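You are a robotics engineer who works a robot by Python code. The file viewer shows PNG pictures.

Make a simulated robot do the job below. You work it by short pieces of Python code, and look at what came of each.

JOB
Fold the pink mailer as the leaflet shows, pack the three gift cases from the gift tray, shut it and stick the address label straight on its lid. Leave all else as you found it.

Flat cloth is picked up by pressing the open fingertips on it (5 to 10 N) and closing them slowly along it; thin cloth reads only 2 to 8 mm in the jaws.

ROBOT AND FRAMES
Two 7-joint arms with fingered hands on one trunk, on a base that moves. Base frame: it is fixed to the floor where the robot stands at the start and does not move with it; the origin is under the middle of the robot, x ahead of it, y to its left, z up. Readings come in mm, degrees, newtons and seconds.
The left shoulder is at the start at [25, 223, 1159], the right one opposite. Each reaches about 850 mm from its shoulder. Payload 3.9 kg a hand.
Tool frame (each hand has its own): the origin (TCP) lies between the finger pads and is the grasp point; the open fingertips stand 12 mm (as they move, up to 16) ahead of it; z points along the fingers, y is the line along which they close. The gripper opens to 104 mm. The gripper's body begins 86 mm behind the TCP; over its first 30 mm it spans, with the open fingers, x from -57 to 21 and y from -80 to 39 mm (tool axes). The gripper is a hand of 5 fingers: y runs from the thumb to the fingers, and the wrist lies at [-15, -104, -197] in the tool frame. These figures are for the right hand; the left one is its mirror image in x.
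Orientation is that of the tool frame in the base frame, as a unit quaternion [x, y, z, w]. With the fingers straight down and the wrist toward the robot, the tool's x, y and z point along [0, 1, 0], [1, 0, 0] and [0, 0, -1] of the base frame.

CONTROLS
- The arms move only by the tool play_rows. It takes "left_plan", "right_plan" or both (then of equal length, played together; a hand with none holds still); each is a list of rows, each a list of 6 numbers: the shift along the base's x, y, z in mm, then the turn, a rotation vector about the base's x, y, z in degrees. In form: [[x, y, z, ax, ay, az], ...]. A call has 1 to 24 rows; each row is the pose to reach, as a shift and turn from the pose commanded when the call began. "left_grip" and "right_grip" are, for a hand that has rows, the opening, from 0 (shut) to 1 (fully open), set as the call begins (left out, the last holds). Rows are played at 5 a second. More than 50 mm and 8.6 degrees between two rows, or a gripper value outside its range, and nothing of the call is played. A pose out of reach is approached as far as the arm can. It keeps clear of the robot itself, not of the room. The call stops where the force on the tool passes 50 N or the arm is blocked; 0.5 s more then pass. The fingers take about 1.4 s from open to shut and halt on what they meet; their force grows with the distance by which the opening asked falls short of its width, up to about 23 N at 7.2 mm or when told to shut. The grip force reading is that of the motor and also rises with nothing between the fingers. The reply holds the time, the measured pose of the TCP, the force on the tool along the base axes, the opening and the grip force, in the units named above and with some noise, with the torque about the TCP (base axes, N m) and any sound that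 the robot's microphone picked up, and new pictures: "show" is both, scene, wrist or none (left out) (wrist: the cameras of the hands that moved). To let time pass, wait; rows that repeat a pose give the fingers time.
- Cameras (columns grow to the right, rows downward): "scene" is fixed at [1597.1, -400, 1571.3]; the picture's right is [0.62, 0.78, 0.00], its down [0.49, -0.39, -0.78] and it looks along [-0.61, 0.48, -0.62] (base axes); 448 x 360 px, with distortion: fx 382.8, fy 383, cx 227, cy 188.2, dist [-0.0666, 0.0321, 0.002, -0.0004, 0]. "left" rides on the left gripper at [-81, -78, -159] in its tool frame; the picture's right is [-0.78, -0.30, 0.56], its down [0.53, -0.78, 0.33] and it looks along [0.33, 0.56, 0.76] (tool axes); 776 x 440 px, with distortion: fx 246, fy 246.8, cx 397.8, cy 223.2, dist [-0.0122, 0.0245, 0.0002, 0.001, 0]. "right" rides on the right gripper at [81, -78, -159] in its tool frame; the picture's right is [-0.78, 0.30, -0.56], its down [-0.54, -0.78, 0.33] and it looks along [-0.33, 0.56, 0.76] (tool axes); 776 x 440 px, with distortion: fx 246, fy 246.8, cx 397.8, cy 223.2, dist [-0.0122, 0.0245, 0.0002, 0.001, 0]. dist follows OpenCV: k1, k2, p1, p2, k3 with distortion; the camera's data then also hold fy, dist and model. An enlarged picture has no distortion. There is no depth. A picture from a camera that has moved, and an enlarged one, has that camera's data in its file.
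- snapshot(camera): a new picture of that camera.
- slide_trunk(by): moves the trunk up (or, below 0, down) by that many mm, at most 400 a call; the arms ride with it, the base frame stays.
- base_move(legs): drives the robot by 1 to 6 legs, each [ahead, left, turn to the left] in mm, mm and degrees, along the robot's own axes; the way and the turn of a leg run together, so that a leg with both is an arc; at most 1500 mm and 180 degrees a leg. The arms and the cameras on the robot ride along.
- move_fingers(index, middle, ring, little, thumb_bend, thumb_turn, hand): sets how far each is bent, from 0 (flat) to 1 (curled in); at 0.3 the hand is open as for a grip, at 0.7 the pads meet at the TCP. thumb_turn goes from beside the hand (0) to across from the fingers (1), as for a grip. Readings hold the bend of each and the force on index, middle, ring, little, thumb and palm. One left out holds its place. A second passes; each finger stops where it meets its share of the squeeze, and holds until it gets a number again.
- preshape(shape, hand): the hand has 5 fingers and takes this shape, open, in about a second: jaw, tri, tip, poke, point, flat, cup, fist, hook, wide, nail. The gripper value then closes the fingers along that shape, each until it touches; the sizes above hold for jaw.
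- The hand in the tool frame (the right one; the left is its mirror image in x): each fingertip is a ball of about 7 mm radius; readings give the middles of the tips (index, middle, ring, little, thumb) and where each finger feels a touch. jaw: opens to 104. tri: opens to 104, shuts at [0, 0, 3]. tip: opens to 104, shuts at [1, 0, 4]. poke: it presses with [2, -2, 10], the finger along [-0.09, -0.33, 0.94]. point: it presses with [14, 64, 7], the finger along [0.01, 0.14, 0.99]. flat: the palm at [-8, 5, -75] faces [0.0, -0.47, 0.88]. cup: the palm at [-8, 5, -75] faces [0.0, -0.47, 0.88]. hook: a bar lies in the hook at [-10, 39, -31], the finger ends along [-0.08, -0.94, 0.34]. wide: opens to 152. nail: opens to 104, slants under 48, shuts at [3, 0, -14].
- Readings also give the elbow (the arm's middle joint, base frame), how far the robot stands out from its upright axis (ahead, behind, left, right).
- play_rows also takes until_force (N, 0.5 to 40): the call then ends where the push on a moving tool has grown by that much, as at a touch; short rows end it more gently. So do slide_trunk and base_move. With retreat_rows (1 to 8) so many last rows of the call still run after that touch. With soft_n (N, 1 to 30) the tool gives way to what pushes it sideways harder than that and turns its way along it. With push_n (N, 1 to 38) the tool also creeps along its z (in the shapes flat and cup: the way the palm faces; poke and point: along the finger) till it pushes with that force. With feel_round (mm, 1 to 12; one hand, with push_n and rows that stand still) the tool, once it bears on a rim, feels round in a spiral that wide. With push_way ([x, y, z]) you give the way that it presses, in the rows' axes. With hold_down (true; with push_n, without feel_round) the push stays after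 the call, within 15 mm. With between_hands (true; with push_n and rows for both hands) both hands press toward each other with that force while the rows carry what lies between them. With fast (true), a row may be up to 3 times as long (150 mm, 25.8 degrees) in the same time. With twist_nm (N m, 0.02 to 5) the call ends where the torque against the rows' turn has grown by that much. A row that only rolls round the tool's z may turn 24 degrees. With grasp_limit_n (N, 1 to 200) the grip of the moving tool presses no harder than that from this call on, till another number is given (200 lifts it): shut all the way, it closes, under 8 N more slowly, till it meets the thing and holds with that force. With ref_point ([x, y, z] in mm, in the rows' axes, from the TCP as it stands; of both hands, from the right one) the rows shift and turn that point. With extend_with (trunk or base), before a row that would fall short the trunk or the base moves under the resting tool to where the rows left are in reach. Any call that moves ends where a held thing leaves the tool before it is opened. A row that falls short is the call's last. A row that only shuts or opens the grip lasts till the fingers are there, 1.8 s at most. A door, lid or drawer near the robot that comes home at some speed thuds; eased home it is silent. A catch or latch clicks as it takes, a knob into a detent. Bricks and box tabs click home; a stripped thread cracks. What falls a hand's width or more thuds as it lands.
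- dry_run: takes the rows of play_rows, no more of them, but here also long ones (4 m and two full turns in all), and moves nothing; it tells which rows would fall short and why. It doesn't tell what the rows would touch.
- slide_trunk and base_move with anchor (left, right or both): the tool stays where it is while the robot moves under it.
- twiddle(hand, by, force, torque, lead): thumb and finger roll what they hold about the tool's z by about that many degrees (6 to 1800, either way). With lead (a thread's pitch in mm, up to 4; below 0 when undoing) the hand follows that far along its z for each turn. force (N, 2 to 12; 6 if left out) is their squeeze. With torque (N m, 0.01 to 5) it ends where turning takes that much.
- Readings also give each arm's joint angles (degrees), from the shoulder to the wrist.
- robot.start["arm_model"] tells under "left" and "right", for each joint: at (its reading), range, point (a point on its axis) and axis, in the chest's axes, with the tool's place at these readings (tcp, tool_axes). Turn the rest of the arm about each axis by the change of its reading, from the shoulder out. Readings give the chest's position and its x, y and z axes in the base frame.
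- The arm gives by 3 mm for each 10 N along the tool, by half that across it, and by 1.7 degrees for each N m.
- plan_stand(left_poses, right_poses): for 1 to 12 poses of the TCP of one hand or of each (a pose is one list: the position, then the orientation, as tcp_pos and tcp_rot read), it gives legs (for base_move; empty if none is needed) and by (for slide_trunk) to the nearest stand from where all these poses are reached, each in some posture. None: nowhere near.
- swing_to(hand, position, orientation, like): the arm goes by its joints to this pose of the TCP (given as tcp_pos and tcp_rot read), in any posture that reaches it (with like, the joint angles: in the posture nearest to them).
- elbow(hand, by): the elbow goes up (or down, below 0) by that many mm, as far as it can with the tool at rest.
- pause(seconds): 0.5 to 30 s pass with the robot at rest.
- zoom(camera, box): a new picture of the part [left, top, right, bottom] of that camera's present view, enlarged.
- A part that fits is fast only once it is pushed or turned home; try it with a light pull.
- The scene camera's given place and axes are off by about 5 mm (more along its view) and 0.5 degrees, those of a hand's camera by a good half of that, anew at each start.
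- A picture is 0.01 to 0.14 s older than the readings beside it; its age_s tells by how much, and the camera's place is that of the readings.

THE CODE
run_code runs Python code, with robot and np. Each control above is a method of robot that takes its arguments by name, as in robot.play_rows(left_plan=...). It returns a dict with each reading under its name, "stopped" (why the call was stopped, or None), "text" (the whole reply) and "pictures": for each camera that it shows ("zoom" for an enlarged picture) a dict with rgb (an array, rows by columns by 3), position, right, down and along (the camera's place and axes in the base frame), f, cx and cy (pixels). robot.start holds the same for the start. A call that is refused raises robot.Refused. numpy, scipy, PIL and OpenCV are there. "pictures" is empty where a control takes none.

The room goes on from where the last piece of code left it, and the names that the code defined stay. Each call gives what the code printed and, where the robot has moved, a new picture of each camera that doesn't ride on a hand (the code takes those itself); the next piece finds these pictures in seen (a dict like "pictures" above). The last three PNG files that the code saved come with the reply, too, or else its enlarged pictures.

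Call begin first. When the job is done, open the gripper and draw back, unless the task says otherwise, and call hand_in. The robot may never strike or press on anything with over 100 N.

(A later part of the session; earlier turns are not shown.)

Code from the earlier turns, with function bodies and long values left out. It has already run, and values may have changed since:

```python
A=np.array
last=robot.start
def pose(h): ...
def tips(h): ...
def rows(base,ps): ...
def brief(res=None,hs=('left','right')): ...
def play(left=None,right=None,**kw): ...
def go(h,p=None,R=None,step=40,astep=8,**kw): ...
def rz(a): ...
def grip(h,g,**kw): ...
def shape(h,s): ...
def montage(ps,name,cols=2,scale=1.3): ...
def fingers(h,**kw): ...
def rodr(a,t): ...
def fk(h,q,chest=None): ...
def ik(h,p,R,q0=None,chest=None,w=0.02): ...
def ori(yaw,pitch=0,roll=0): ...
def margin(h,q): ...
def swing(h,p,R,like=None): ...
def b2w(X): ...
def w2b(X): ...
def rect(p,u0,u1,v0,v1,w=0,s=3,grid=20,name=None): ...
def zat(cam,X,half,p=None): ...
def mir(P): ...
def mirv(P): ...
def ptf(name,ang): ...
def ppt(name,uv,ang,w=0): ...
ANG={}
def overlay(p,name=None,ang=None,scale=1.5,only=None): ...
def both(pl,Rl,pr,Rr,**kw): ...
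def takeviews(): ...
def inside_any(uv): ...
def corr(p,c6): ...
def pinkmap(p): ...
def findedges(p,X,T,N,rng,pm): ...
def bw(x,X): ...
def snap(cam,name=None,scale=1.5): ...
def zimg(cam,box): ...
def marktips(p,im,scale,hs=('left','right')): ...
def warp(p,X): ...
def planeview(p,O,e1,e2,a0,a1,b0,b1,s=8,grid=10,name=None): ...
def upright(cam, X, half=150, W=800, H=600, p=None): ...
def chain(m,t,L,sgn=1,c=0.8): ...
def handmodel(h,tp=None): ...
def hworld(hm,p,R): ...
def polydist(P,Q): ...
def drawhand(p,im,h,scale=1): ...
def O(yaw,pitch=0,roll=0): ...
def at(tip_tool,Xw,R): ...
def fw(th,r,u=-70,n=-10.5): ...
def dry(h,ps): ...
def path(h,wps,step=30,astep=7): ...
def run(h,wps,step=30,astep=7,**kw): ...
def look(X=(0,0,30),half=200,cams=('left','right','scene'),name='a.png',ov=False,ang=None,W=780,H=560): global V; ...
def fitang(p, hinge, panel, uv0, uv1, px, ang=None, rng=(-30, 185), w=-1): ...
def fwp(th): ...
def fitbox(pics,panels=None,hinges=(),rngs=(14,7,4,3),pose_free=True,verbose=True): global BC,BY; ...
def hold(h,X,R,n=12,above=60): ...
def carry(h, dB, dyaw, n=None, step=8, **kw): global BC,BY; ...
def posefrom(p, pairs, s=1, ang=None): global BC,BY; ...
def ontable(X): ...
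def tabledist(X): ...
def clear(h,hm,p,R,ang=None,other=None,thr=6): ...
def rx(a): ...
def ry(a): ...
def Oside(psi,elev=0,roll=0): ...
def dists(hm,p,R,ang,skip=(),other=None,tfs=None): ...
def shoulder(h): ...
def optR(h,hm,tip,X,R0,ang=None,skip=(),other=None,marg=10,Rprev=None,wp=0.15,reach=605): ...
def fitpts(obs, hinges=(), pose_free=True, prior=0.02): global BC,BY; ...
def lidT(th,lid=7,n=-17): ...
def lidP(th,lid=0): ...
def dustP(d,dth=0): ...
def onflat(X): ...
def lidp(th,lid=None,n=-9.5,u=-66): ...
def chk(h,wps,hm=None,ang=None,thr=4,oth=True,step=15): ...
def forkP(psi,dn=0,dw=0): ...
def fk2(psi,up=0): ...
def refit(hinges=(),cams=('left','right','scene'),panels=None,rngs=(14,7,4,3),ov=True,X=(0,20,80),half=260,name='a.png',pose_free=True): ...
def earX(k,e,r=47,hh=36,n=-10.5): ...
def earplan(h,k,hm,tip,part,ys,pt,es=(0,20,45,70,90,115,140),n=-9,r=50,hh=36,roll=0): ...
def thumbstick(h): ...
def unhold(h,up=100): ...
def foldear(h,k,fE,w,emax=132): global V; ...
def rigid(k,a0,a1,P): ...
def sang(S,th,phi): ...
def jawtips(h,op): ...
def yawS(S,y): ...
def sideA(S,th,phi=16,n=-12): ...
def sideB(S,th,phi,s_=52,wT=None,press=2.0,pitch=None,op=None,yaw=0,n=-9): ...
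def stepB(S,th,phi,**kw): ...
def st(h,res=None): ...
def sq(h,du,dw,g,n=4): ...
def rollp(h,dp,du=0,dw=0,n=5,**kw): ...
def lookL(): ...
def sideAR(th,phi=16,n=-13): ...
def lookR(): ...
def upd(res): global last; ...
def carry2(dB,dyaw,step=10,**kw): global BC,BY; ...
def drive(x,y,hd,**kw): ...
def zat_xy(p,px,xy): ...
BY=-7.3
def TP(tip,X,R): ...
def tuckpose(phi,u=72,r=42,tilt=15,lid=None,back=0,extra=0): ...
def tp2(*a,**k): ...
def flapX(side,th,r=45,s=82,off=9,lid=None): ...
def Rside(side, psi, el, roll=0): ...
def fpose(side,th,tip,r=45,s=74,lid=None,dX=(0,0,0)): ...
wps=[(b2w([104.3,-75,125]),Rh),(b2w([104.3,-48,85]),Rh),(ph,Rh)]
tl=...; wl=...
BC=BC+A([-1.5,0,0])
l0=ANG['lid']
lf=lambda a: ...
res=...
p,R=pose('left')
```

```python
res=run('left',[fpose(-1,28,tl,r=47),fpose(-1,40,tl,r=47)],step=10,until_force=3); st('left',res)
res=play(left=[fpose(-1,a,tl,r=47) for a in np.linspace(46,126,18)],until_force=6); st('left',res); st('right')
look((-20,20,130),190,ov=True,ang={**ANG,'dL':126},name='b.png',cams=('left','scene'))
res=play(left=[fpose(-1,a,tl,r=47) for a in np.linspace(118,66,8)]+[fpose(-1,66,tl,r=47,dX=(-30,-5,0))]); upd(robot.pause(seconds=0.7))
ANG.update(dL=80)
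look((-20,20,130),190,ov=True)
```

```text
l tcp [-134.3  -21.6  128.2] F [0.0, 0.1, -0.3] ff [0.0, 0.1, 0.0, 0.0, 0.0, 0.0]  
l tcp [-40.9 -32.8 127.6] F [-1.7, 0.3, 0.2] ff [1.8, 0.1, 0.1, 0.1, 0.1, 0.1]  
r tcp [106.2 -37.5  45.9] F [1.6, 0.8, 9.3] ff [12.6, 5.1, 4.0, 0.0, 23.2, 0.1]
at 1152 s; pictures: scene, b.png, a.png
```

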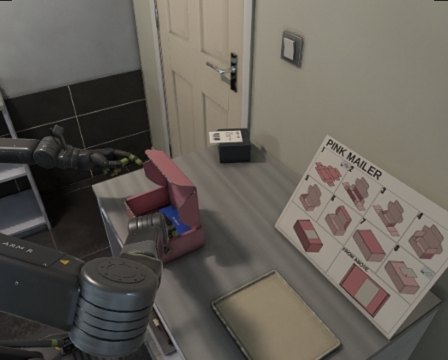

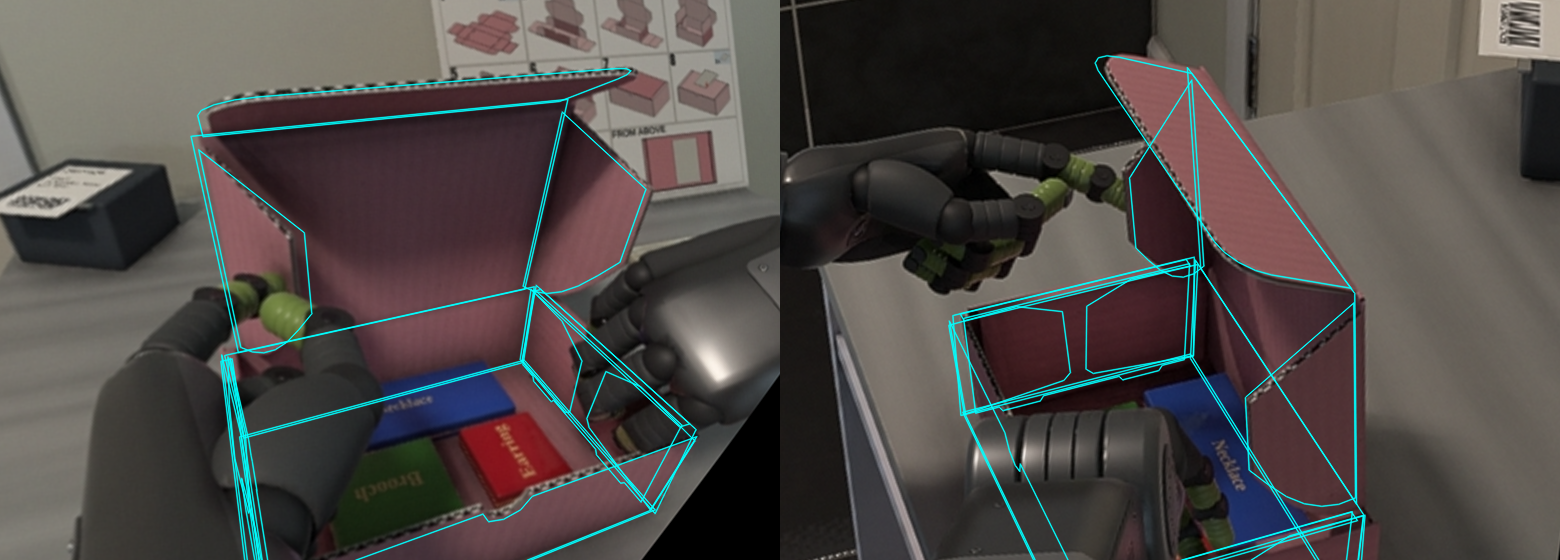

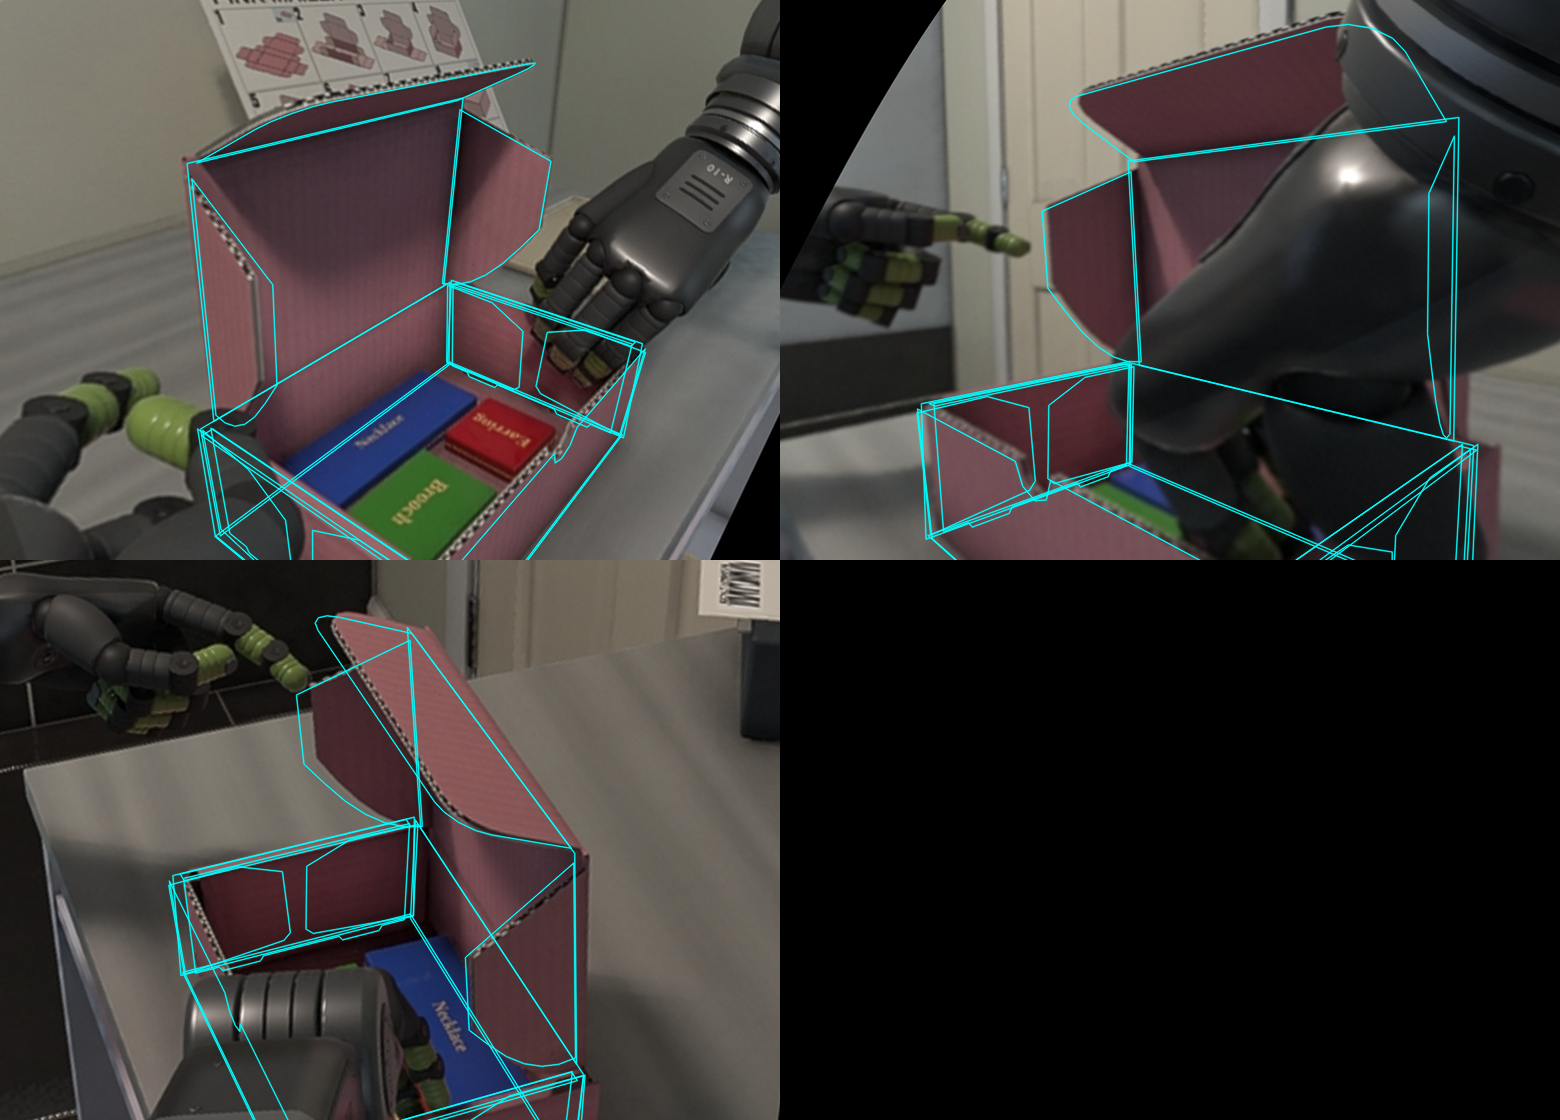

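```python
L,R_,S_=V['left'],V['right'],V['scene']
obs=[(L,(185,159),'lid',(-97.3,265.3)),(S_,(427,68),'lid',(-97.3,265.3)),(R_,(355,162),'lid',(-97.3,265.3)),(S_,(585,296),'lid',(97.3,265.3)),
(L,(252,277),'dL',(-156.8,237)),(L,(259,383),'dL',(-156.8,193)),(R_,(263,210),'dL',(-156.8,237)),(S_,(310,126),'dL',(-156.8,237)),(S_,(317,197),'dL',(-156.8,193)),
(S_,(477,398),'dR',(156.8,237)),(L,(552,160),'dR',(156.8,237)),
(S_,(186,319),'front',(-105,-134.7)),(R_,(144,411),'front',(-105,-134.7)),(L,(640,348),'front',(105,-134.7)),(L,(450,283),'back',(104,135.5)),(S_,(428,255),'back',(-104,135.5))]
fitpts(obs,hinges=('lid','dL','dR'),prior=0.02)
montage([{'rgb':overlay(V[c],scale=1)} for c in ('left','right','scene')],'a.png',2,1)
```

```text
res [1.  3.1 2.1 1.3 1.3 1.1 3.9 1.3 1.3 1.4 2.  3.3 3.3 1.  2.2 3.2] [876.4 -61.5 793.6] -5.3 {'lid': 5.4, 'dL': 75.3, 'dR': 74.0}
at 1152 s; pictures: a.png
```

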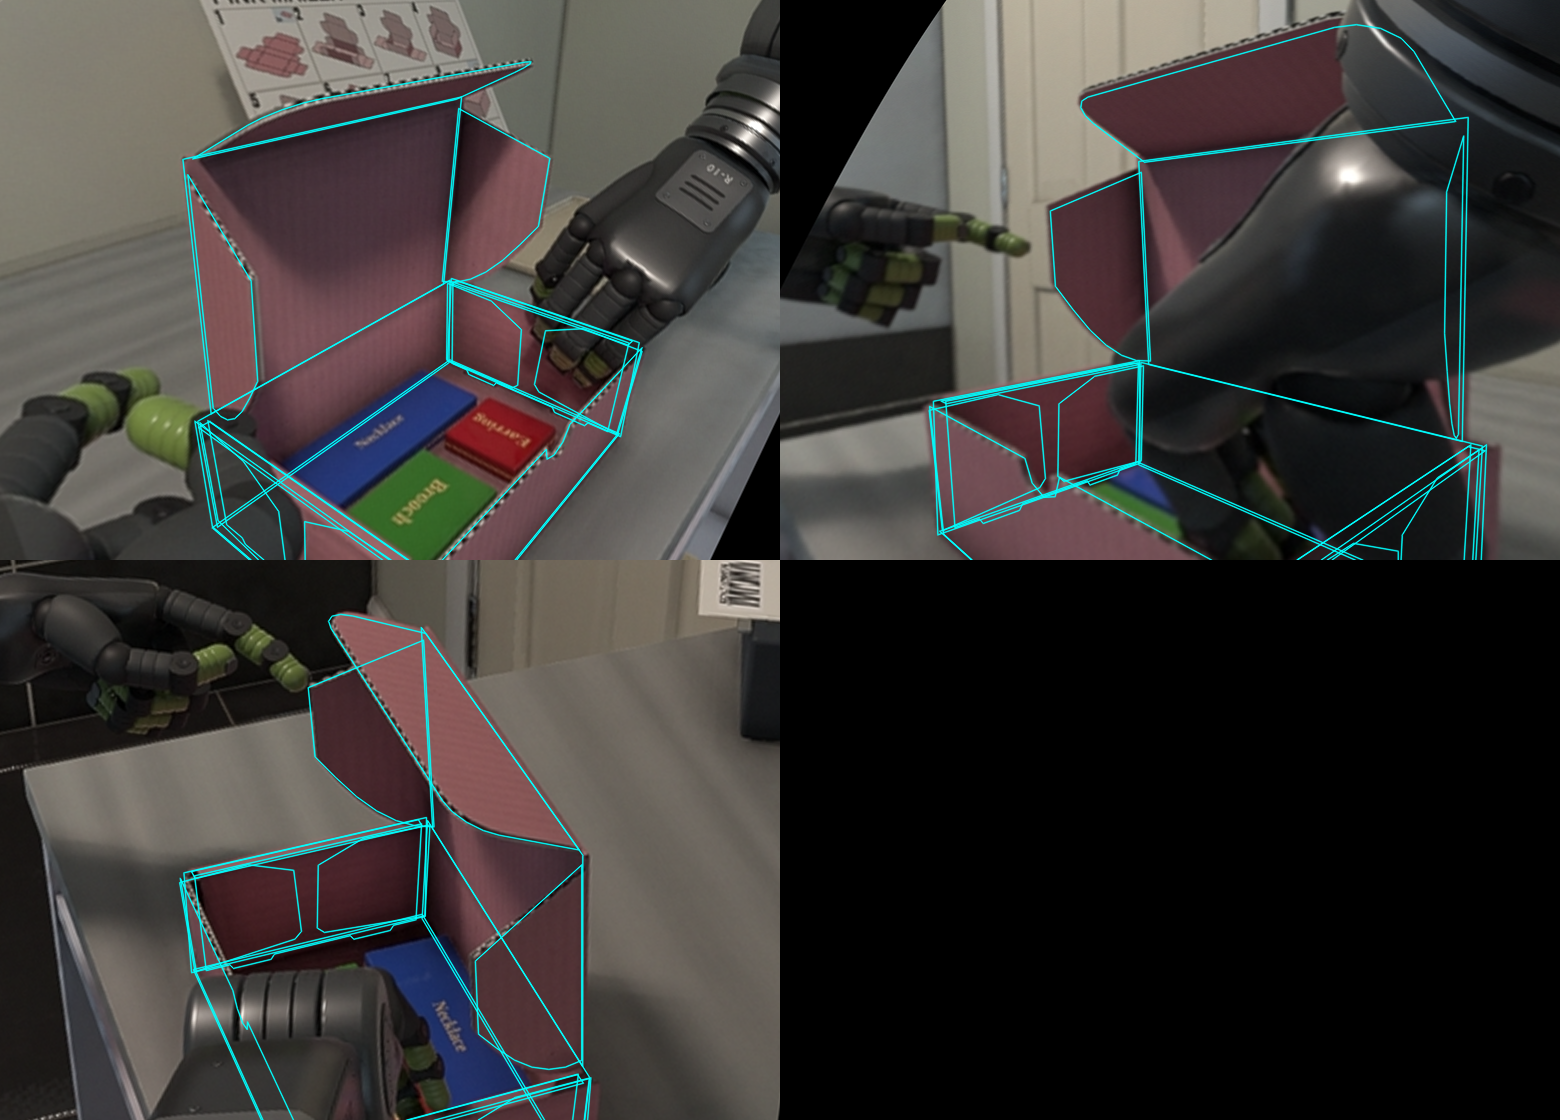

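```python
go('right',pose('right')[0]+[0,0,2.5],pose('right')[1]); res=upd(robot.play_rows(right_plan=[[0]*6]*4,right_grip=0.3)); upd(robot.pause(seconds=0.5)); st('right',res)
R=pose('right')[1]; run('right',[(b2w([104.3,-50,85]),R),(b2w([104.3,-85,135]),R),(b2w([170,-130,190]),O(135,20))],step=15)
hm=handmodel('left')
for psi,el in ((-20,32),(-25,32),(-25,40),(-30,35)):
    R=Rside(-1,psi,el); p=at(tl,b2w([-86,78.5,45]),R); print(psi,el,clear('left',hm,p,R,{'lid':5},thr=8),'|',clear('left',hm,p,R,{'lid':40,'dL':85},thr=4)); dry('left',[(p,R)])
run('left',[fpose(-1,0,tl,dX=(-60,-20,0))]); upd(robot.pause(seconds=0.5))
look((0,20,110),200,ov=False,name='b.png'); montage([{'rgb':overlay(V[c],scale=1)} for c in ('left','right','scene')],'a.png',2,1)
```

```text
r tcp [104.8 -40.1  45.4] F [0.6, 0.7, 0.3] ff [0.6, 0.0, 0.0, 0.1, 0.0, 0.0]  
-20 32 indexM/back:7 index/back:2 indexM/eBL:8 thumb/eBL:1 thumb/oL:-1 thumb/bL:1 thumb/iL:5 | index/back:2 thumb/eBL:1 thumb/oL:-1 thumb/bL:1
every row is in reach
-25 32 index/back:2 thumb/back:7 thumb/eBL:3 thumb/oL:1 thumb/bL:3 thumb/iL:7 | index/back:2 thumb/eBL:3 thumb/oL:1 thumb/bL:3
every row is in reach
-25 40 indexM/back:8 index/back:2 thumb/back:7 thumb/eBL:0 thumb/oL:-2 thumb/bL:-1 thumb/iL:5 | index/back:2 thumb/eBL:0 thumb/oL:-2 thumb/bL:-1
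every row is in reach
-30 35 index/back:2 thumb/back:7 thumb/eBL:4 thumb/oL:1 thumb/bL:3 thumb/iL:8 | index/back:2 thumb/eBL:4 thumb/oL:1 thumb/bL:3
every row is in reach
at 1162 s; pictures: scene, b.png, a.png
```

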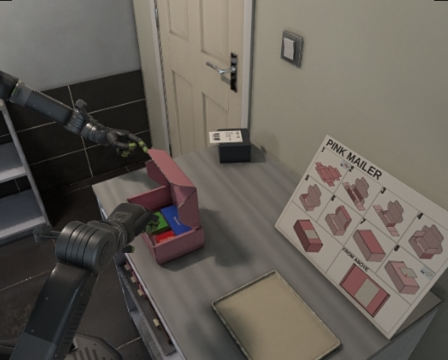

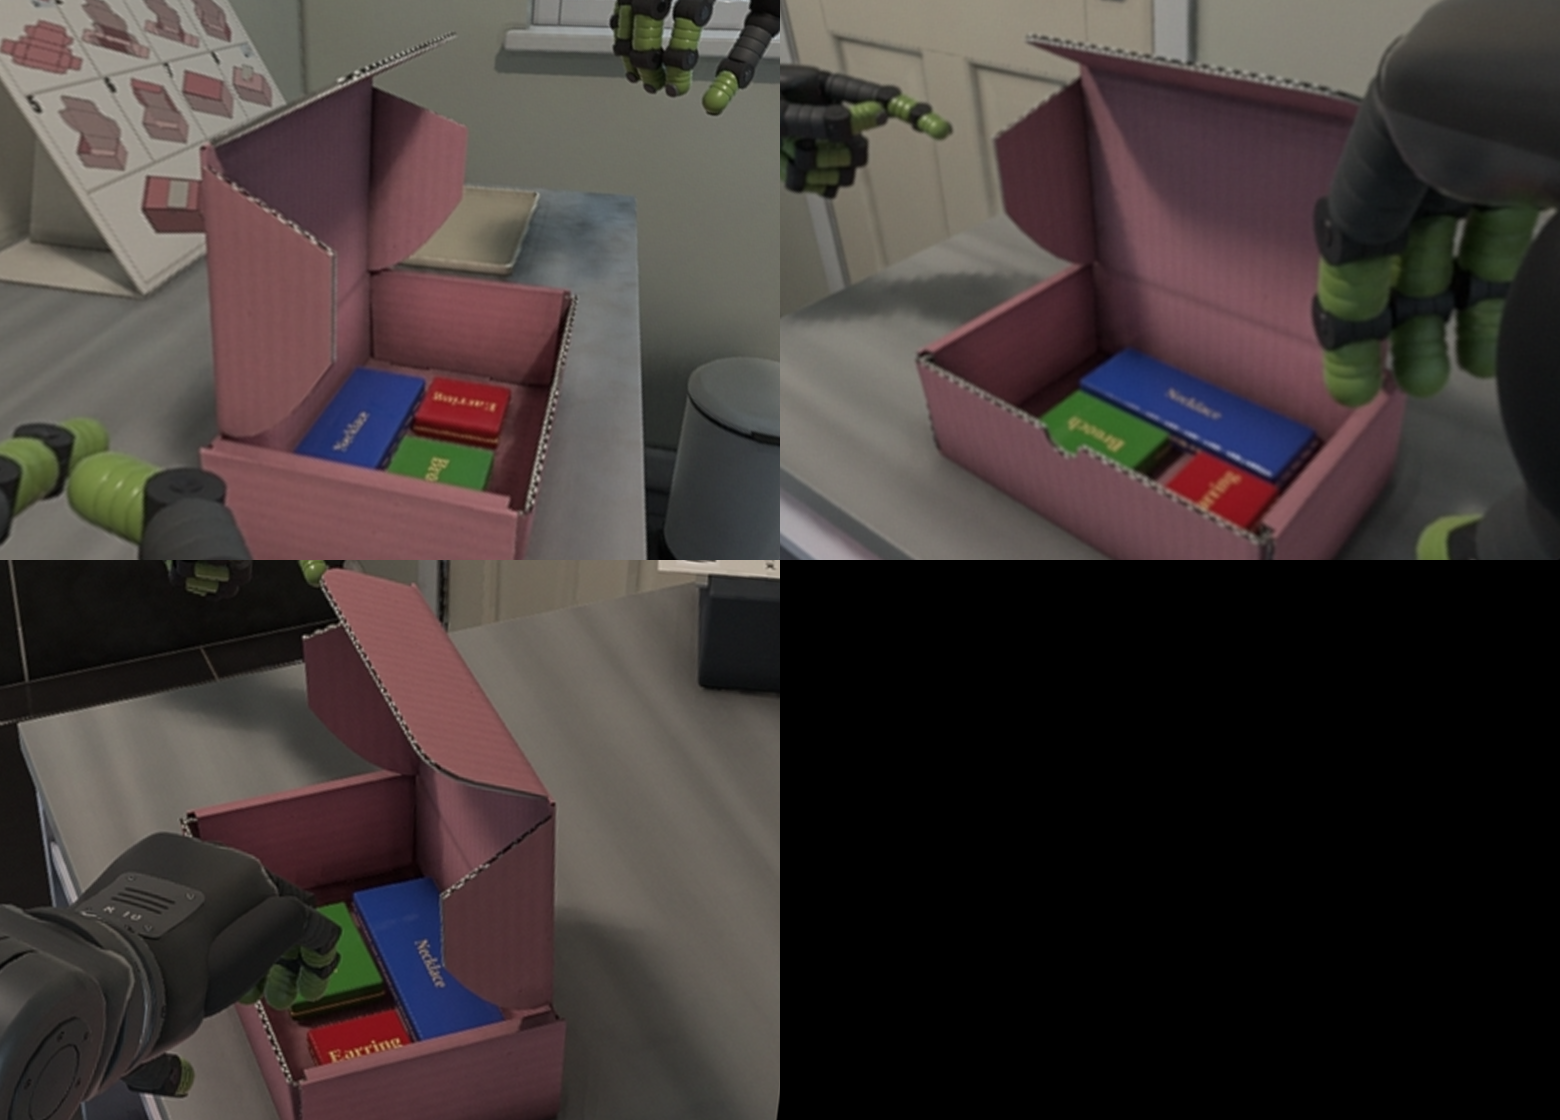

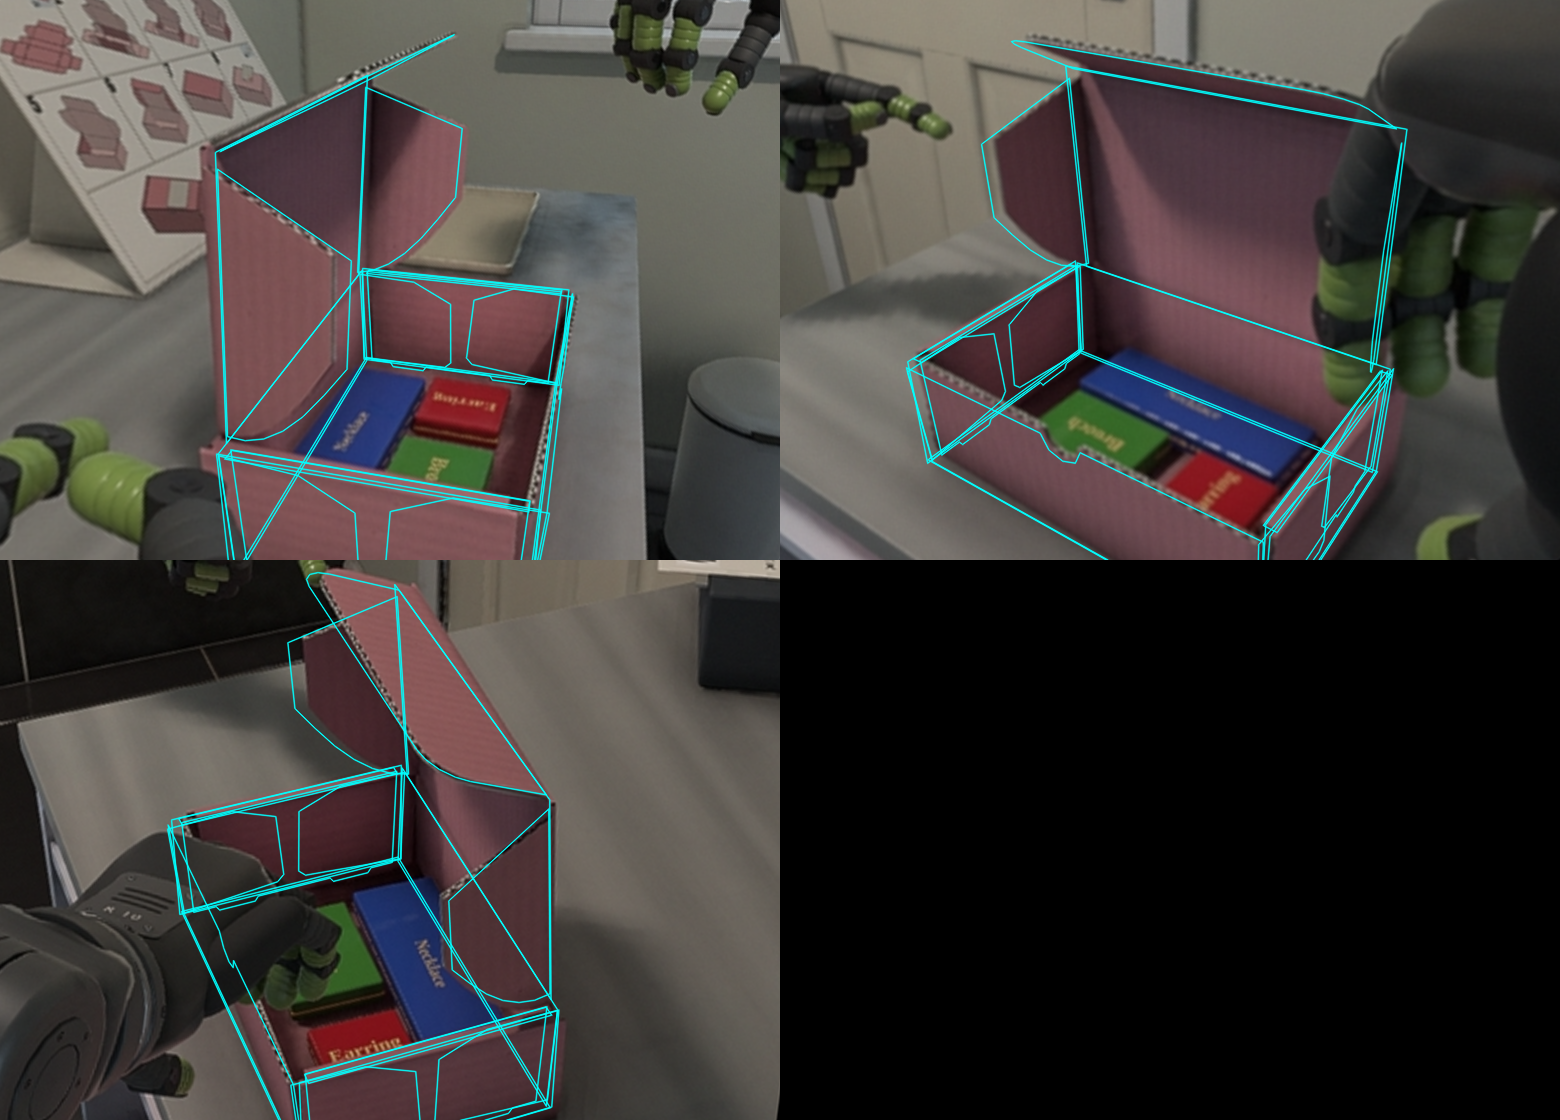

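```python
L,R_,S_=V['left'],V['right'],V['scene']
obs=[(L,(206,148),'lid',(-97.3,265.3)),(S_,(414,26),'lid',(-97.3,265.3)),(R_,(302,67),'lid',(-97.3,265.3)),(S_,(552,244),'lid',(97.3,265.3)),
(L,(332,253),'dL',(-156.8,237)),(L,(334,361),'dL',(-156.8,193)),(R_,(215,138),'dL',(-156.8,237)),(R_,(225,211),'dL',(-156.8,193)),(S_,(304,77),'dL',(-156.8,237)),(S_,(309,146),'dL',(-156.8,193)),
(S_,(442,338),'dR',(156.8,237)),(L,(466,127),'dR',(156.8,237)),(L,(463,197),'dR',(156.8,193)),
(S_,(182,261),'front',(-105,-134.7)),(R_,(140,359),'front',(-105,-134.7)),(L,(528,511),'front',(-105,-134.7)),(L,(575,296),'front',(105,-134.7)),(S_,(294,523),'front',(105,-134.7)),(R_,(486,543),'front',(105,-134.7)),
(L,(371,273),'back',(104,135.5)),(S_,(415,212),'back',(-104,135.5)),(L,(210,440),'back',(-104,135.5)),(R_,(313,263),'back',(-104,135.5)),(S_,(555,452),'back',(104,135.5)),(R_,(160,455),'base',(-107,-67))]
fitpts(obs,hinges=('lid','dL','dR','front','back'),prior=0.02)
montage([{'rgb':overlay(V[c],scale=1)} for c in ('left','right','scene')],'a.png',2,1)
print(ppt('lid',[0,135.5],ANG),ppt('front',[50,-134.7],ANG))
```

```text
res [1.  1.1 1.7 1.2 0.3 1.4 0.2 0.5 1.5 0.5 0.4 0.1 1.6 0.2 0.7 1.7 1.9 1.5 1.7 3.8 0.3 1.9 1.7 2.7 1.7] [879.8 -58.8 793.6] -7.8 {'lid': 2.6, 'dL': 74.2, 'dR': 78.4, 'front': 86.5, 'back': 89.7}
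[ 0.  65.9 67.9] [ 50.  -69.8  67. ]
at 1162 s; pictures: a.png
```

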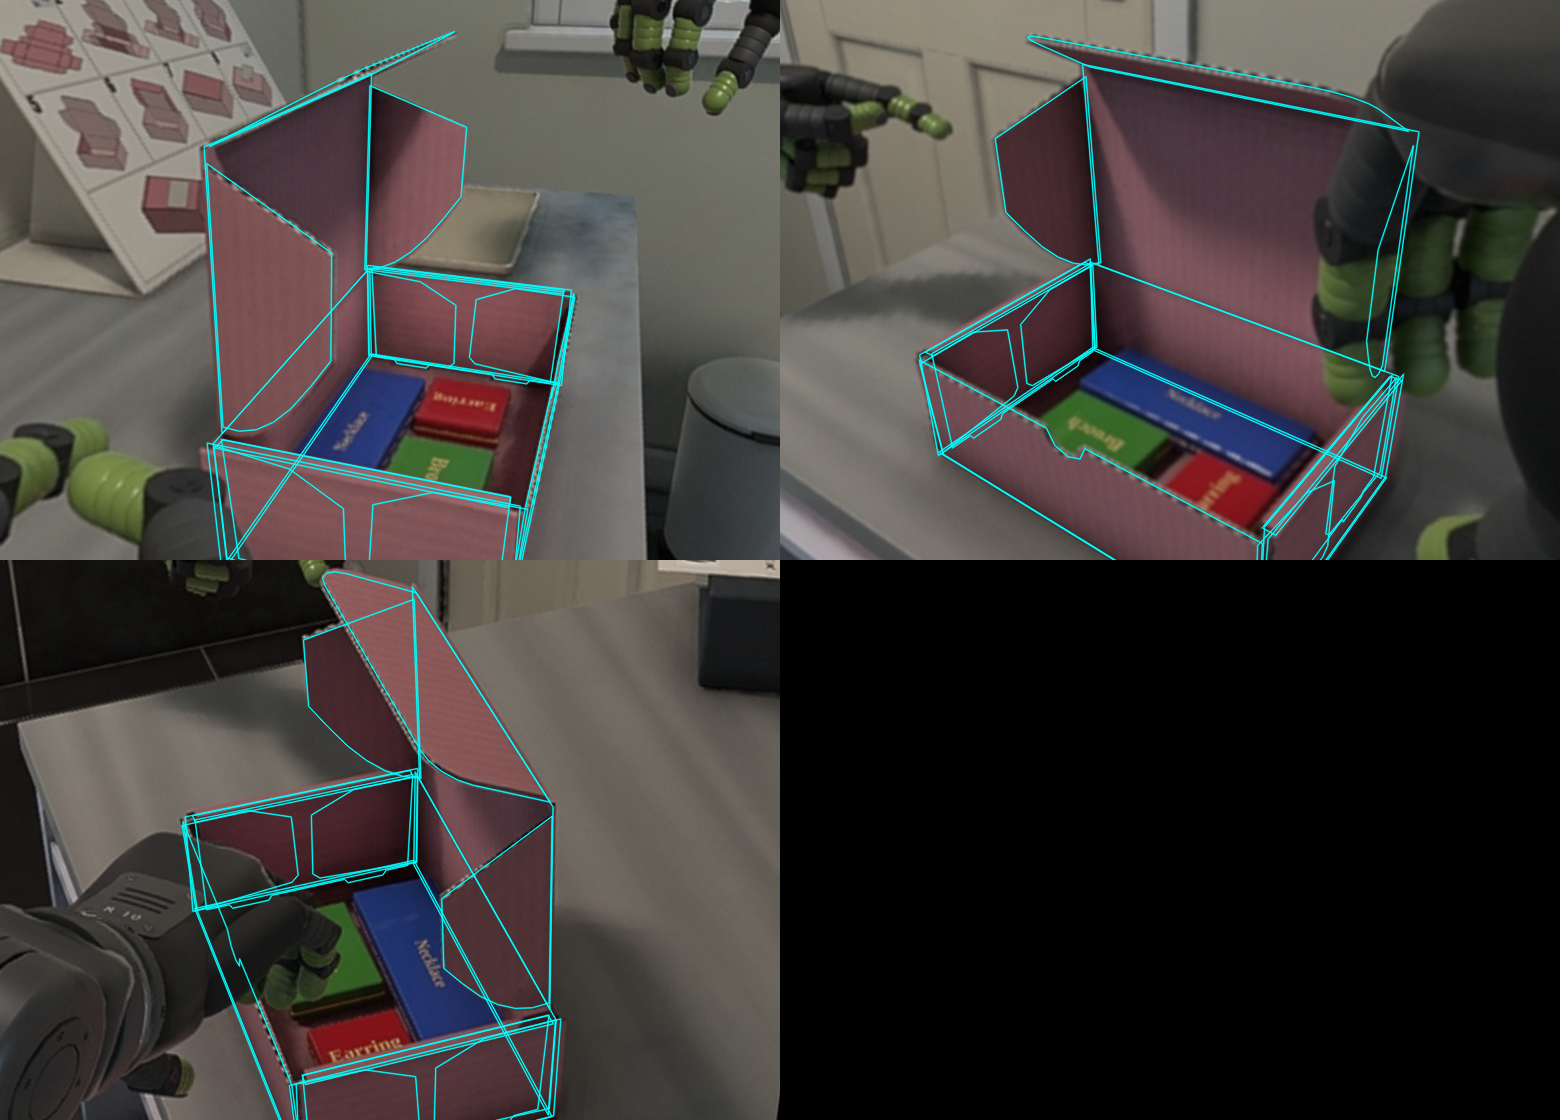

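```python
Rs=Rside(-1,-28,33); Xs=A([-89,77.5,44.])
wl=[(at(tl,b2w(Xs+[-45,22,25]),Rs),Rs),(at(tl,b2w(Xs+[-8,8,0]),Rs),Rs),(at(tl,b2w(Xs),Rs),Rs)]
chk('left',wl,thr=3)
run('left',wl[:1]); res=run('left',wl[1:],step=6,until_force=2); st('left',res)
grip('right',0.54); upd(robot.pause(seconds=1)); print(last['right_fingertips'],last['right_bend'])
fingers('right',thumb_bend=0.15); upd(robot.pause(seconds=2)); print(last['right_fingertips'],last['right_bend'])
```

```text
12 / 13 [-124.4   24.7   31.9] index/back:2
every row is in reach
l tcp [-125.7   23.7   33.1] F [0.1, -0.1, 0.1] ff [0.1, 0.0, 0.0, 0.1, 0.0, 0.1]  
[[5.5, 35.1, 4.9], [-10.6, 35.0, 4.1], [-26.8, 36.3, 0.5], [-43.0, 37.7, -11.8], [0.0, -35.2, 2.2]] [0.48, 0.48, 0.49, 0.49, 0.5, 1.0]
[[5.5, 35.1, 4.9], [-10.6, 35.0, 4.1], [-26.8, 36.3, 0.5], [-43.0, 37.7, -11.8], [-5.9, -70.2, -4.1]] [0.48, 0.48, 0.49, 0.49, 0.15, 1.0]
at 1173 s; pictures: scene
```

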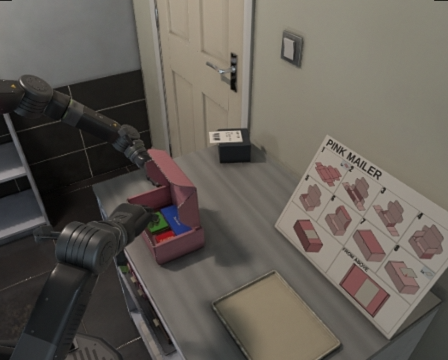

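```python
tm=A([-2.5,35,4.5]); tR=A(last['right_fingertips'])
def lidpose(L,pitch,s=106,u=-70,off=9.5,yaw=90):
    X=ppt('lid',[u,135.5+s],{**ANG,'lid':L},-off)+[0,0,1.5]; R=O(yaw,pitch); return at(tm,b2w(X),R),R
oth=(handmodel('left'),*pose('left')); hm=handmodel('right')
for L,pt in ((3,0),(15,-4),(30,-9),(45,-14)):
    p,R=lidpose(L,pt); print(L,pt,w2b(p),clear('right',hm,p,R,{'lid':L},oth,thr=10)); dry('right',[(p,R)])
def tuckphi(L,Xth,rad=9.5):
    # tuck angle at which its outer face touches a ball at Xth (box frame), and radius of the contact
    Rk,t=ptf('lid',{**ANG,'lid':L}); q=Rk.T@(A(Xth)-[0,0,1.5]-t); ds,dn=q[1]-265.3,q[2]+1; d=np.hypot(ds,dn)
    return round(np.degrees(np.arctan2(dn,ds)+np.arcsin(rad/d)),1),round(np.sqrt(d*d-rad*rad),1)
for L,pt,ty in ((45,-14,-35),(45,-14,-26),(45,0,-26),(45,10,-22),(45,16,-19),(45,20,-19),(55,28,-19),(68,40,-19)):
    p,R=lidpose(L,pt); t5=tR.copy(); t5[4]=[0,ty,2.5]; ph=tuckphi(L,w2b(p+R.apply(t5[4])))
    print(L,pt,ty,ph,w2b(p+R.apply(t5[4])),clear('right',handmodel('right',t5),p,R,{'lid':L,'tuck':max(61,ph[0]),'dL':88,'dR':88},oth,thr=7))
dry('right',[(p,R)])
```

```text
3 0 [-72.5  35.4 180.2] indexM/lid:9 index/lid:1 middle/lid:1 ring/lid:2 littleM/lid:6 little/lid:3 indexM/tuck:10 ring/tuck:10 littleM/tuck:6 little/tuck:3
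right hand would fall short: row 1 (row 1: joint 5, 7 at its end (1 is at the shoulder); short by 189.0 mm and 33.0 degrees; another posture of the arm reaches the last pose; with extend_with the robot looks for a place from which the rows are in reach)
15 -4 [-72.5  13.6 181. ] index/lid:1 middle/lid:1 ring/lid:3 little/lid:9 little/tuck:9
right hand would fall short: row 1 (row 1: joint 5, 7 at its end (1 is at the shoulder); short by 182.0 mm and 34.0 degrees; another posture of the arm reaches the last pose; with extend_with the robot looks for a place from which the rows are in reach)
30 -9 [-72.5 -12.1 175.6] index/lid:1 middle/lid:1 ring/lid:5
right hand would fall short: row 1 (row 1: joint 5, 7 at its end (1 is at the shoulder); short by 175.0 mm and 36.0 degrees; another posture of the arm reaches the last pose; with extend_with the robot looks for a place from which the rows are in reach)
45 -14 [-72.5 -34.5 163.5] index/lid:1 middle/lid:2 ring/lid:6
right hand would fall short: row 1 (row 1: joint 5, 7 at its end (1 is at the shoulder); short by 171.0 mm and 38.0 degrees; another posture of the arm reaches the last pose; with extend_with the robot looks for a place from which the rows are in reach)
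45 -14 -35 (np.float64(47.3), np.float64(44.3)) [-72.5 -69.1 169.6] index/lid:1 middle/lid:2 ring/lid:6
45 -14 -26 (np.float64(51.3), np.float64(35.1)) [-72.5 -60.3 167.4] index/lid:1 middle/lid:2 ring/lid:6
45 0 -26 (np.float64(72.4), np.float64(38.1)) [-72.5 -62.6 152.7] index/lid:1 middle/lid:2 ring/lid:5 thumb/tuck:2
45 10 -22 (np.float64(88.7), np.float64(37.4)) [-72.5 -58.1 142.8] index/lid:1 middle/lid:2 ring/lid:5 thumb/tuck:2
45 16 -19 (np.float64(98.6), np.float64(36.9)) [-72.5 -54.1 137.7] index/lid:1 middle/lid:2 ring/lid:5 thumb/tuck:1
45 20 -19 (np.float64(103.0), np.float64(38.6)) [-72.5 -53.1 134.1] index/lid:1 middle/lid:2 ring/lid:4 thumb/tuck:1
55 28 -19 (np.float64(100.8), np.float64(37.7)) [-72.5 -63.3 114. ] index/lid:2 middle/lid:2 ring/lid:5 thumb/tuck:1
68 40 -19 (np.float64(99.7), np.float64(37.3)) [-72.5 -70.6  84.3] index/lid:2 middle/lid:2 ring/lid:5 thumb/tuck:1
right hand would fall short: row 1 (row 1: the arm would meet the robot's body; short by 173.0 mm and 33.0 degrees; another posture of the arm reaches the last pose; with extend_with the robot looks for a place from which the rows are in reach)
at 1173 s; pictures: scene
```

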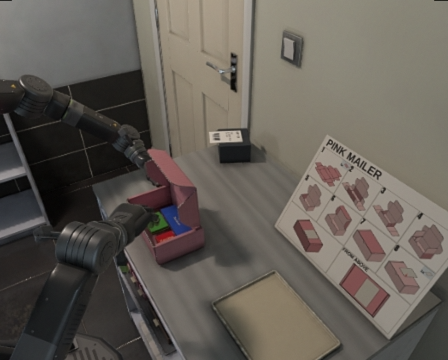

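```python
p,R=pose('right'); q=A(last['right_joint angles'])
for X,Rr_ in (([300,-100,330],O(170,20)),([330,-150,300],O(170,30)),([300,-130,330],O(150,20))):
    print(X,end=' '); dry('right',path('right',[(b2w(X),Rr_)],150,30))
tgt=(b2w([250,-130,330]),O(110,15))
qq,e=ik('right',*tgt,q0=[40,50,-40,100,70,-65,-40]); print(qq,e)
qs=qq
for L,pt in ((3,0),(15,-4),(30,-9),(45,-14),(45,16),(68,40),(90,45)):
    qs,e=ik('right',*lidpose(L,pt),q0=qs); print(L,pt,qs,round(e,1))
```

```text
[300, -100, 330] every row is in reach
[330, -150, 300] every row is in reach
[300, -130, 330] every row is in reach
[ 41.3  81.7 -20.6 141.   75.8 -67.   38.1] 19.876869870791275
3 0 [ 63.9   0.3 -67.2  83.3  24.2 -94.2  67.1] 0.0
15 -4 [ 63.4   0.1 -65.9  85.3  27.2 -98.   67.3] 0.0
30 -9 [  62.1   -0.1  -64.8   87.1   30.5 -101.7   67.9] 0.0
45 -14 [  60.2   -0.4  -64.    87.7   33.3 -104.    68.4] 0.0
45 16 [ 56.1   4.5 -81.5 102.9   3.2 -99.7  82.5] 0.0
68 40 [  50.7    3.8 -101.9   99.   -27.3 -100.9   98.4] 0.0
90 45 [  46.6    2.2 -107.6   90.9  -34.8 -100.2  105.3] 0.0
at 1173 s; pictures: scene
```

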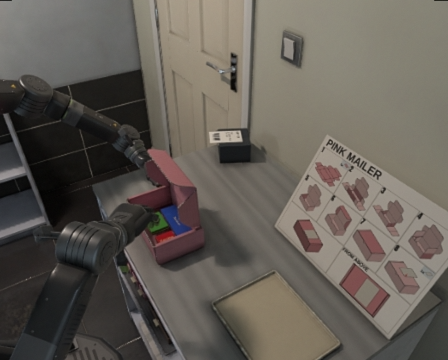

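```python
w1=[(b2w([300,-110,300]),O(170,20)),(b2w([400,-40,330]),O(160,20))]
chk('right',w1); run('right',w1); print(last['right_joint angles'])
tgt=(b2w([400,-30,330]),O(130,15)); qq,e=ik('right',*tgt,q0=[55,50,-45,100,80,-65,-20]); print(qq,e)
res=swing('right',*tgt,like=qq); print(res['stopped'],last['right_joint angles'])
dry('right',path('right',[(b2w([100,-60,320]),O(100,5)),(b2w([-70,20,290]),O(90,0)),lidpose(-8,0),lidpose(45,-14),lidpose(45,18),lidpose(68,40),lidpose(90,45)],150,30))
```

```text
every row is in reach
[38.8, 60.9, -2.7, 83.0, -67.3, 96.1, 125.1]
[ 53.6  88.2 -42.5 102.8 115.4 -53.9 -30.7] 0.017502815423775287
None [53.5, 88.8, -42.1, 102.9, 116.1, -53.9, -31.1]
every row is in reach
at 1182 s; pictures: scene
```

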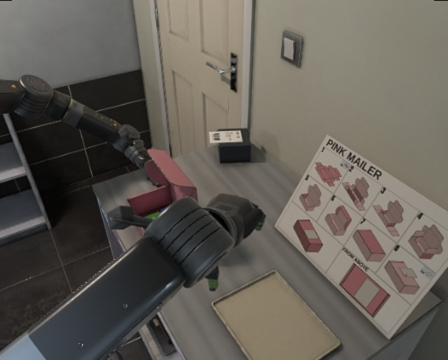

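```python
p0,R0=lidpose(-2,0)
wps=[(b2w([100,-30,320]),O(100,5)),(p0+[0,0,110],R0),(p0,R0)]
chk('right',wps,thr=6)
run('right',wps[:2]); res=run('right',wps[2:],step=12,until_force=2); st('right',res); print(last['right_joint angles'])
look((-30,20,130),180,ov=True)
```

```text
every row is in reach
r tcp [-72.7  43.2 179. ] F [0.1, 0.0, 0.0] ff [0.1, 0.0, 0.0, 0.1, 0.4, 0.0]  
[73.1, 3.4, -78.5, 83.0, 35.0, -89.1, 75.5]
at 1191 s; pictures: scene, a.png
```

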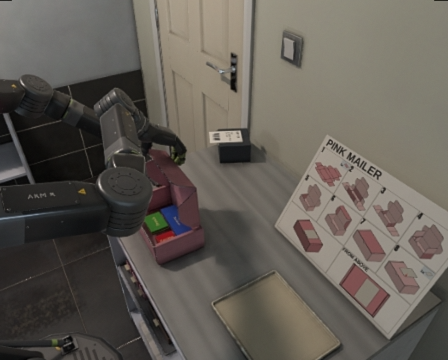

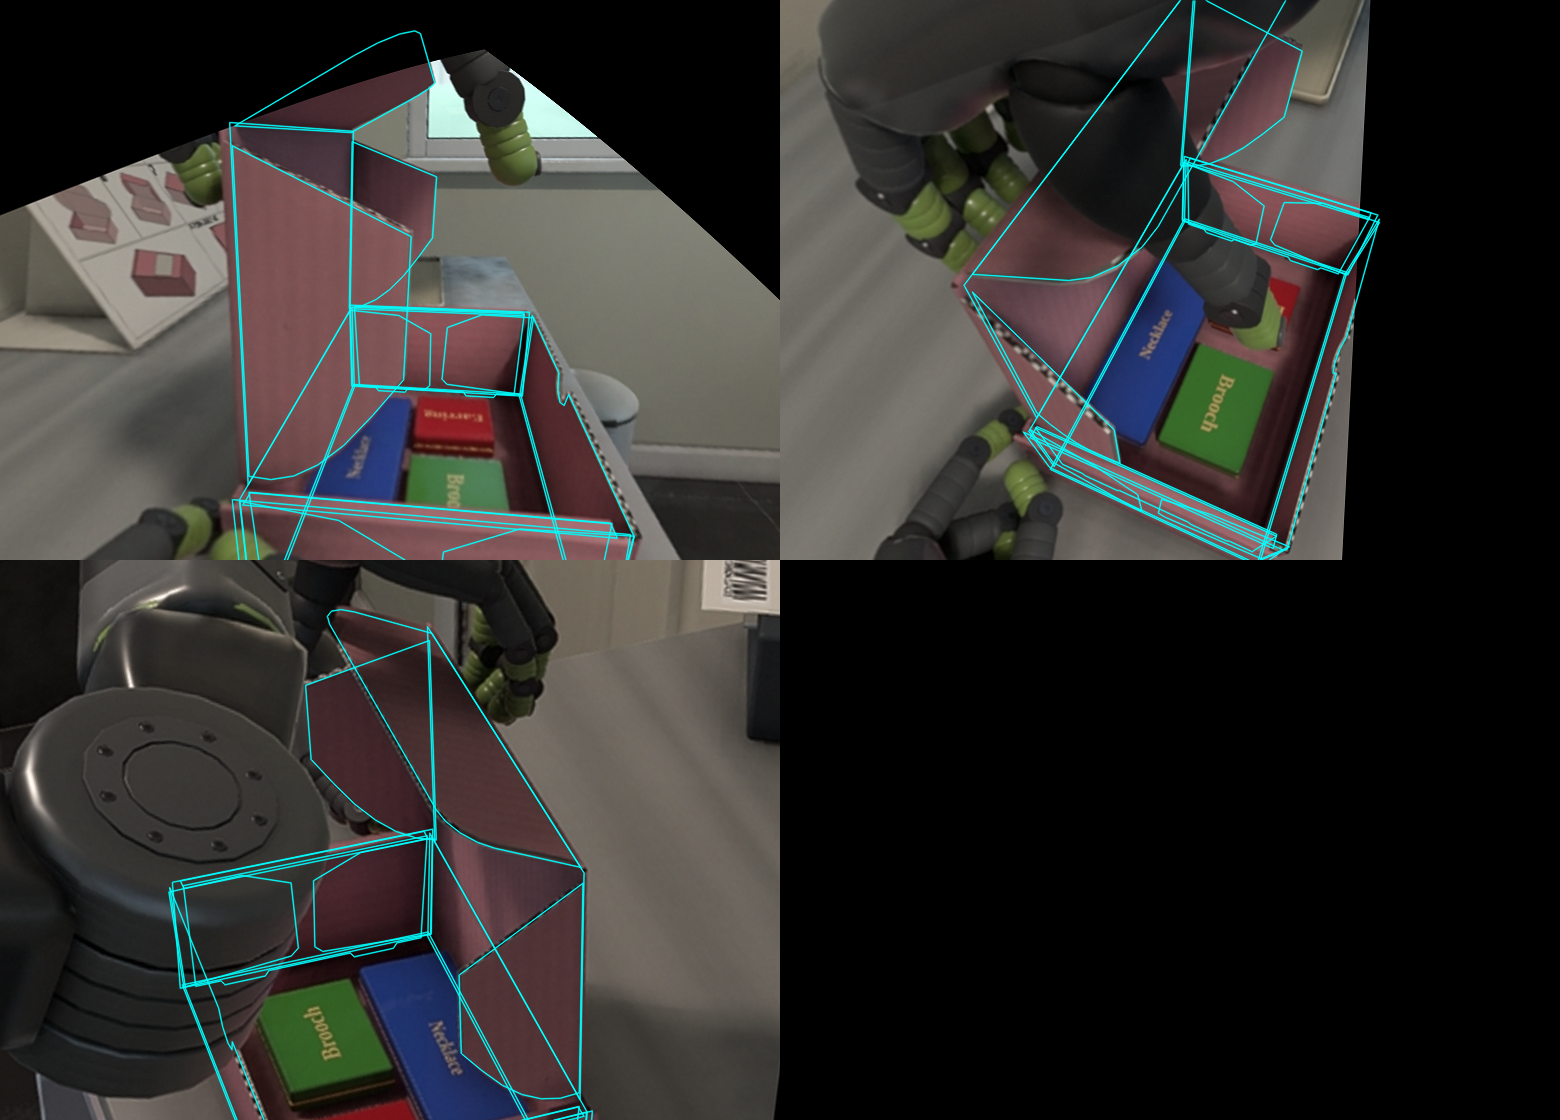

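```python
pf=lambda L: np.interp(L,[0,15,30,45],[0,-4,-9,-13])
for a,b in ((0,14),(16,26)):
    res=play(right=[lidpose(L,pf(L)) for L in np.arange(a,b+.1,2)],until_force=4); st('right',res); st('left')
    if res['stopped']: break
look((0,20,100),180,ov=False,name='b.png'); montage([{'rgb':overlay(V[c],ang={**ANG,'lid':26},scale=1)} for c in ('left','right','scene')],'a.png',2,1)
```

```text
r tcp [-71.   17.3 180.4] F [-0.2, 0.5, 1.1] ff [0.1, 0.6, 0.2, 0.0, 0.1, 0.0]  
l tcp [-128.3   24.1   33.2] F [1.0, -0.6, 0.2] ff [0.0, 0.1, 0.0, 0.1, 0.1, 0.1]  
r tcp [-71.7  -5.8 177.5] F [-0.8, -0.1, 0.8] ff [0.0, 0.2, 0.7, 0.1, 0.0, 0.0]  
l tcp [-128.2   24.1   33.2] F [0.2, -1.0, 0.0] ff [0.0, 0.0, 0.0, 0.1, 0.0, 0.1]
at 1195 s; pictures: scene, b.png, a.png
```

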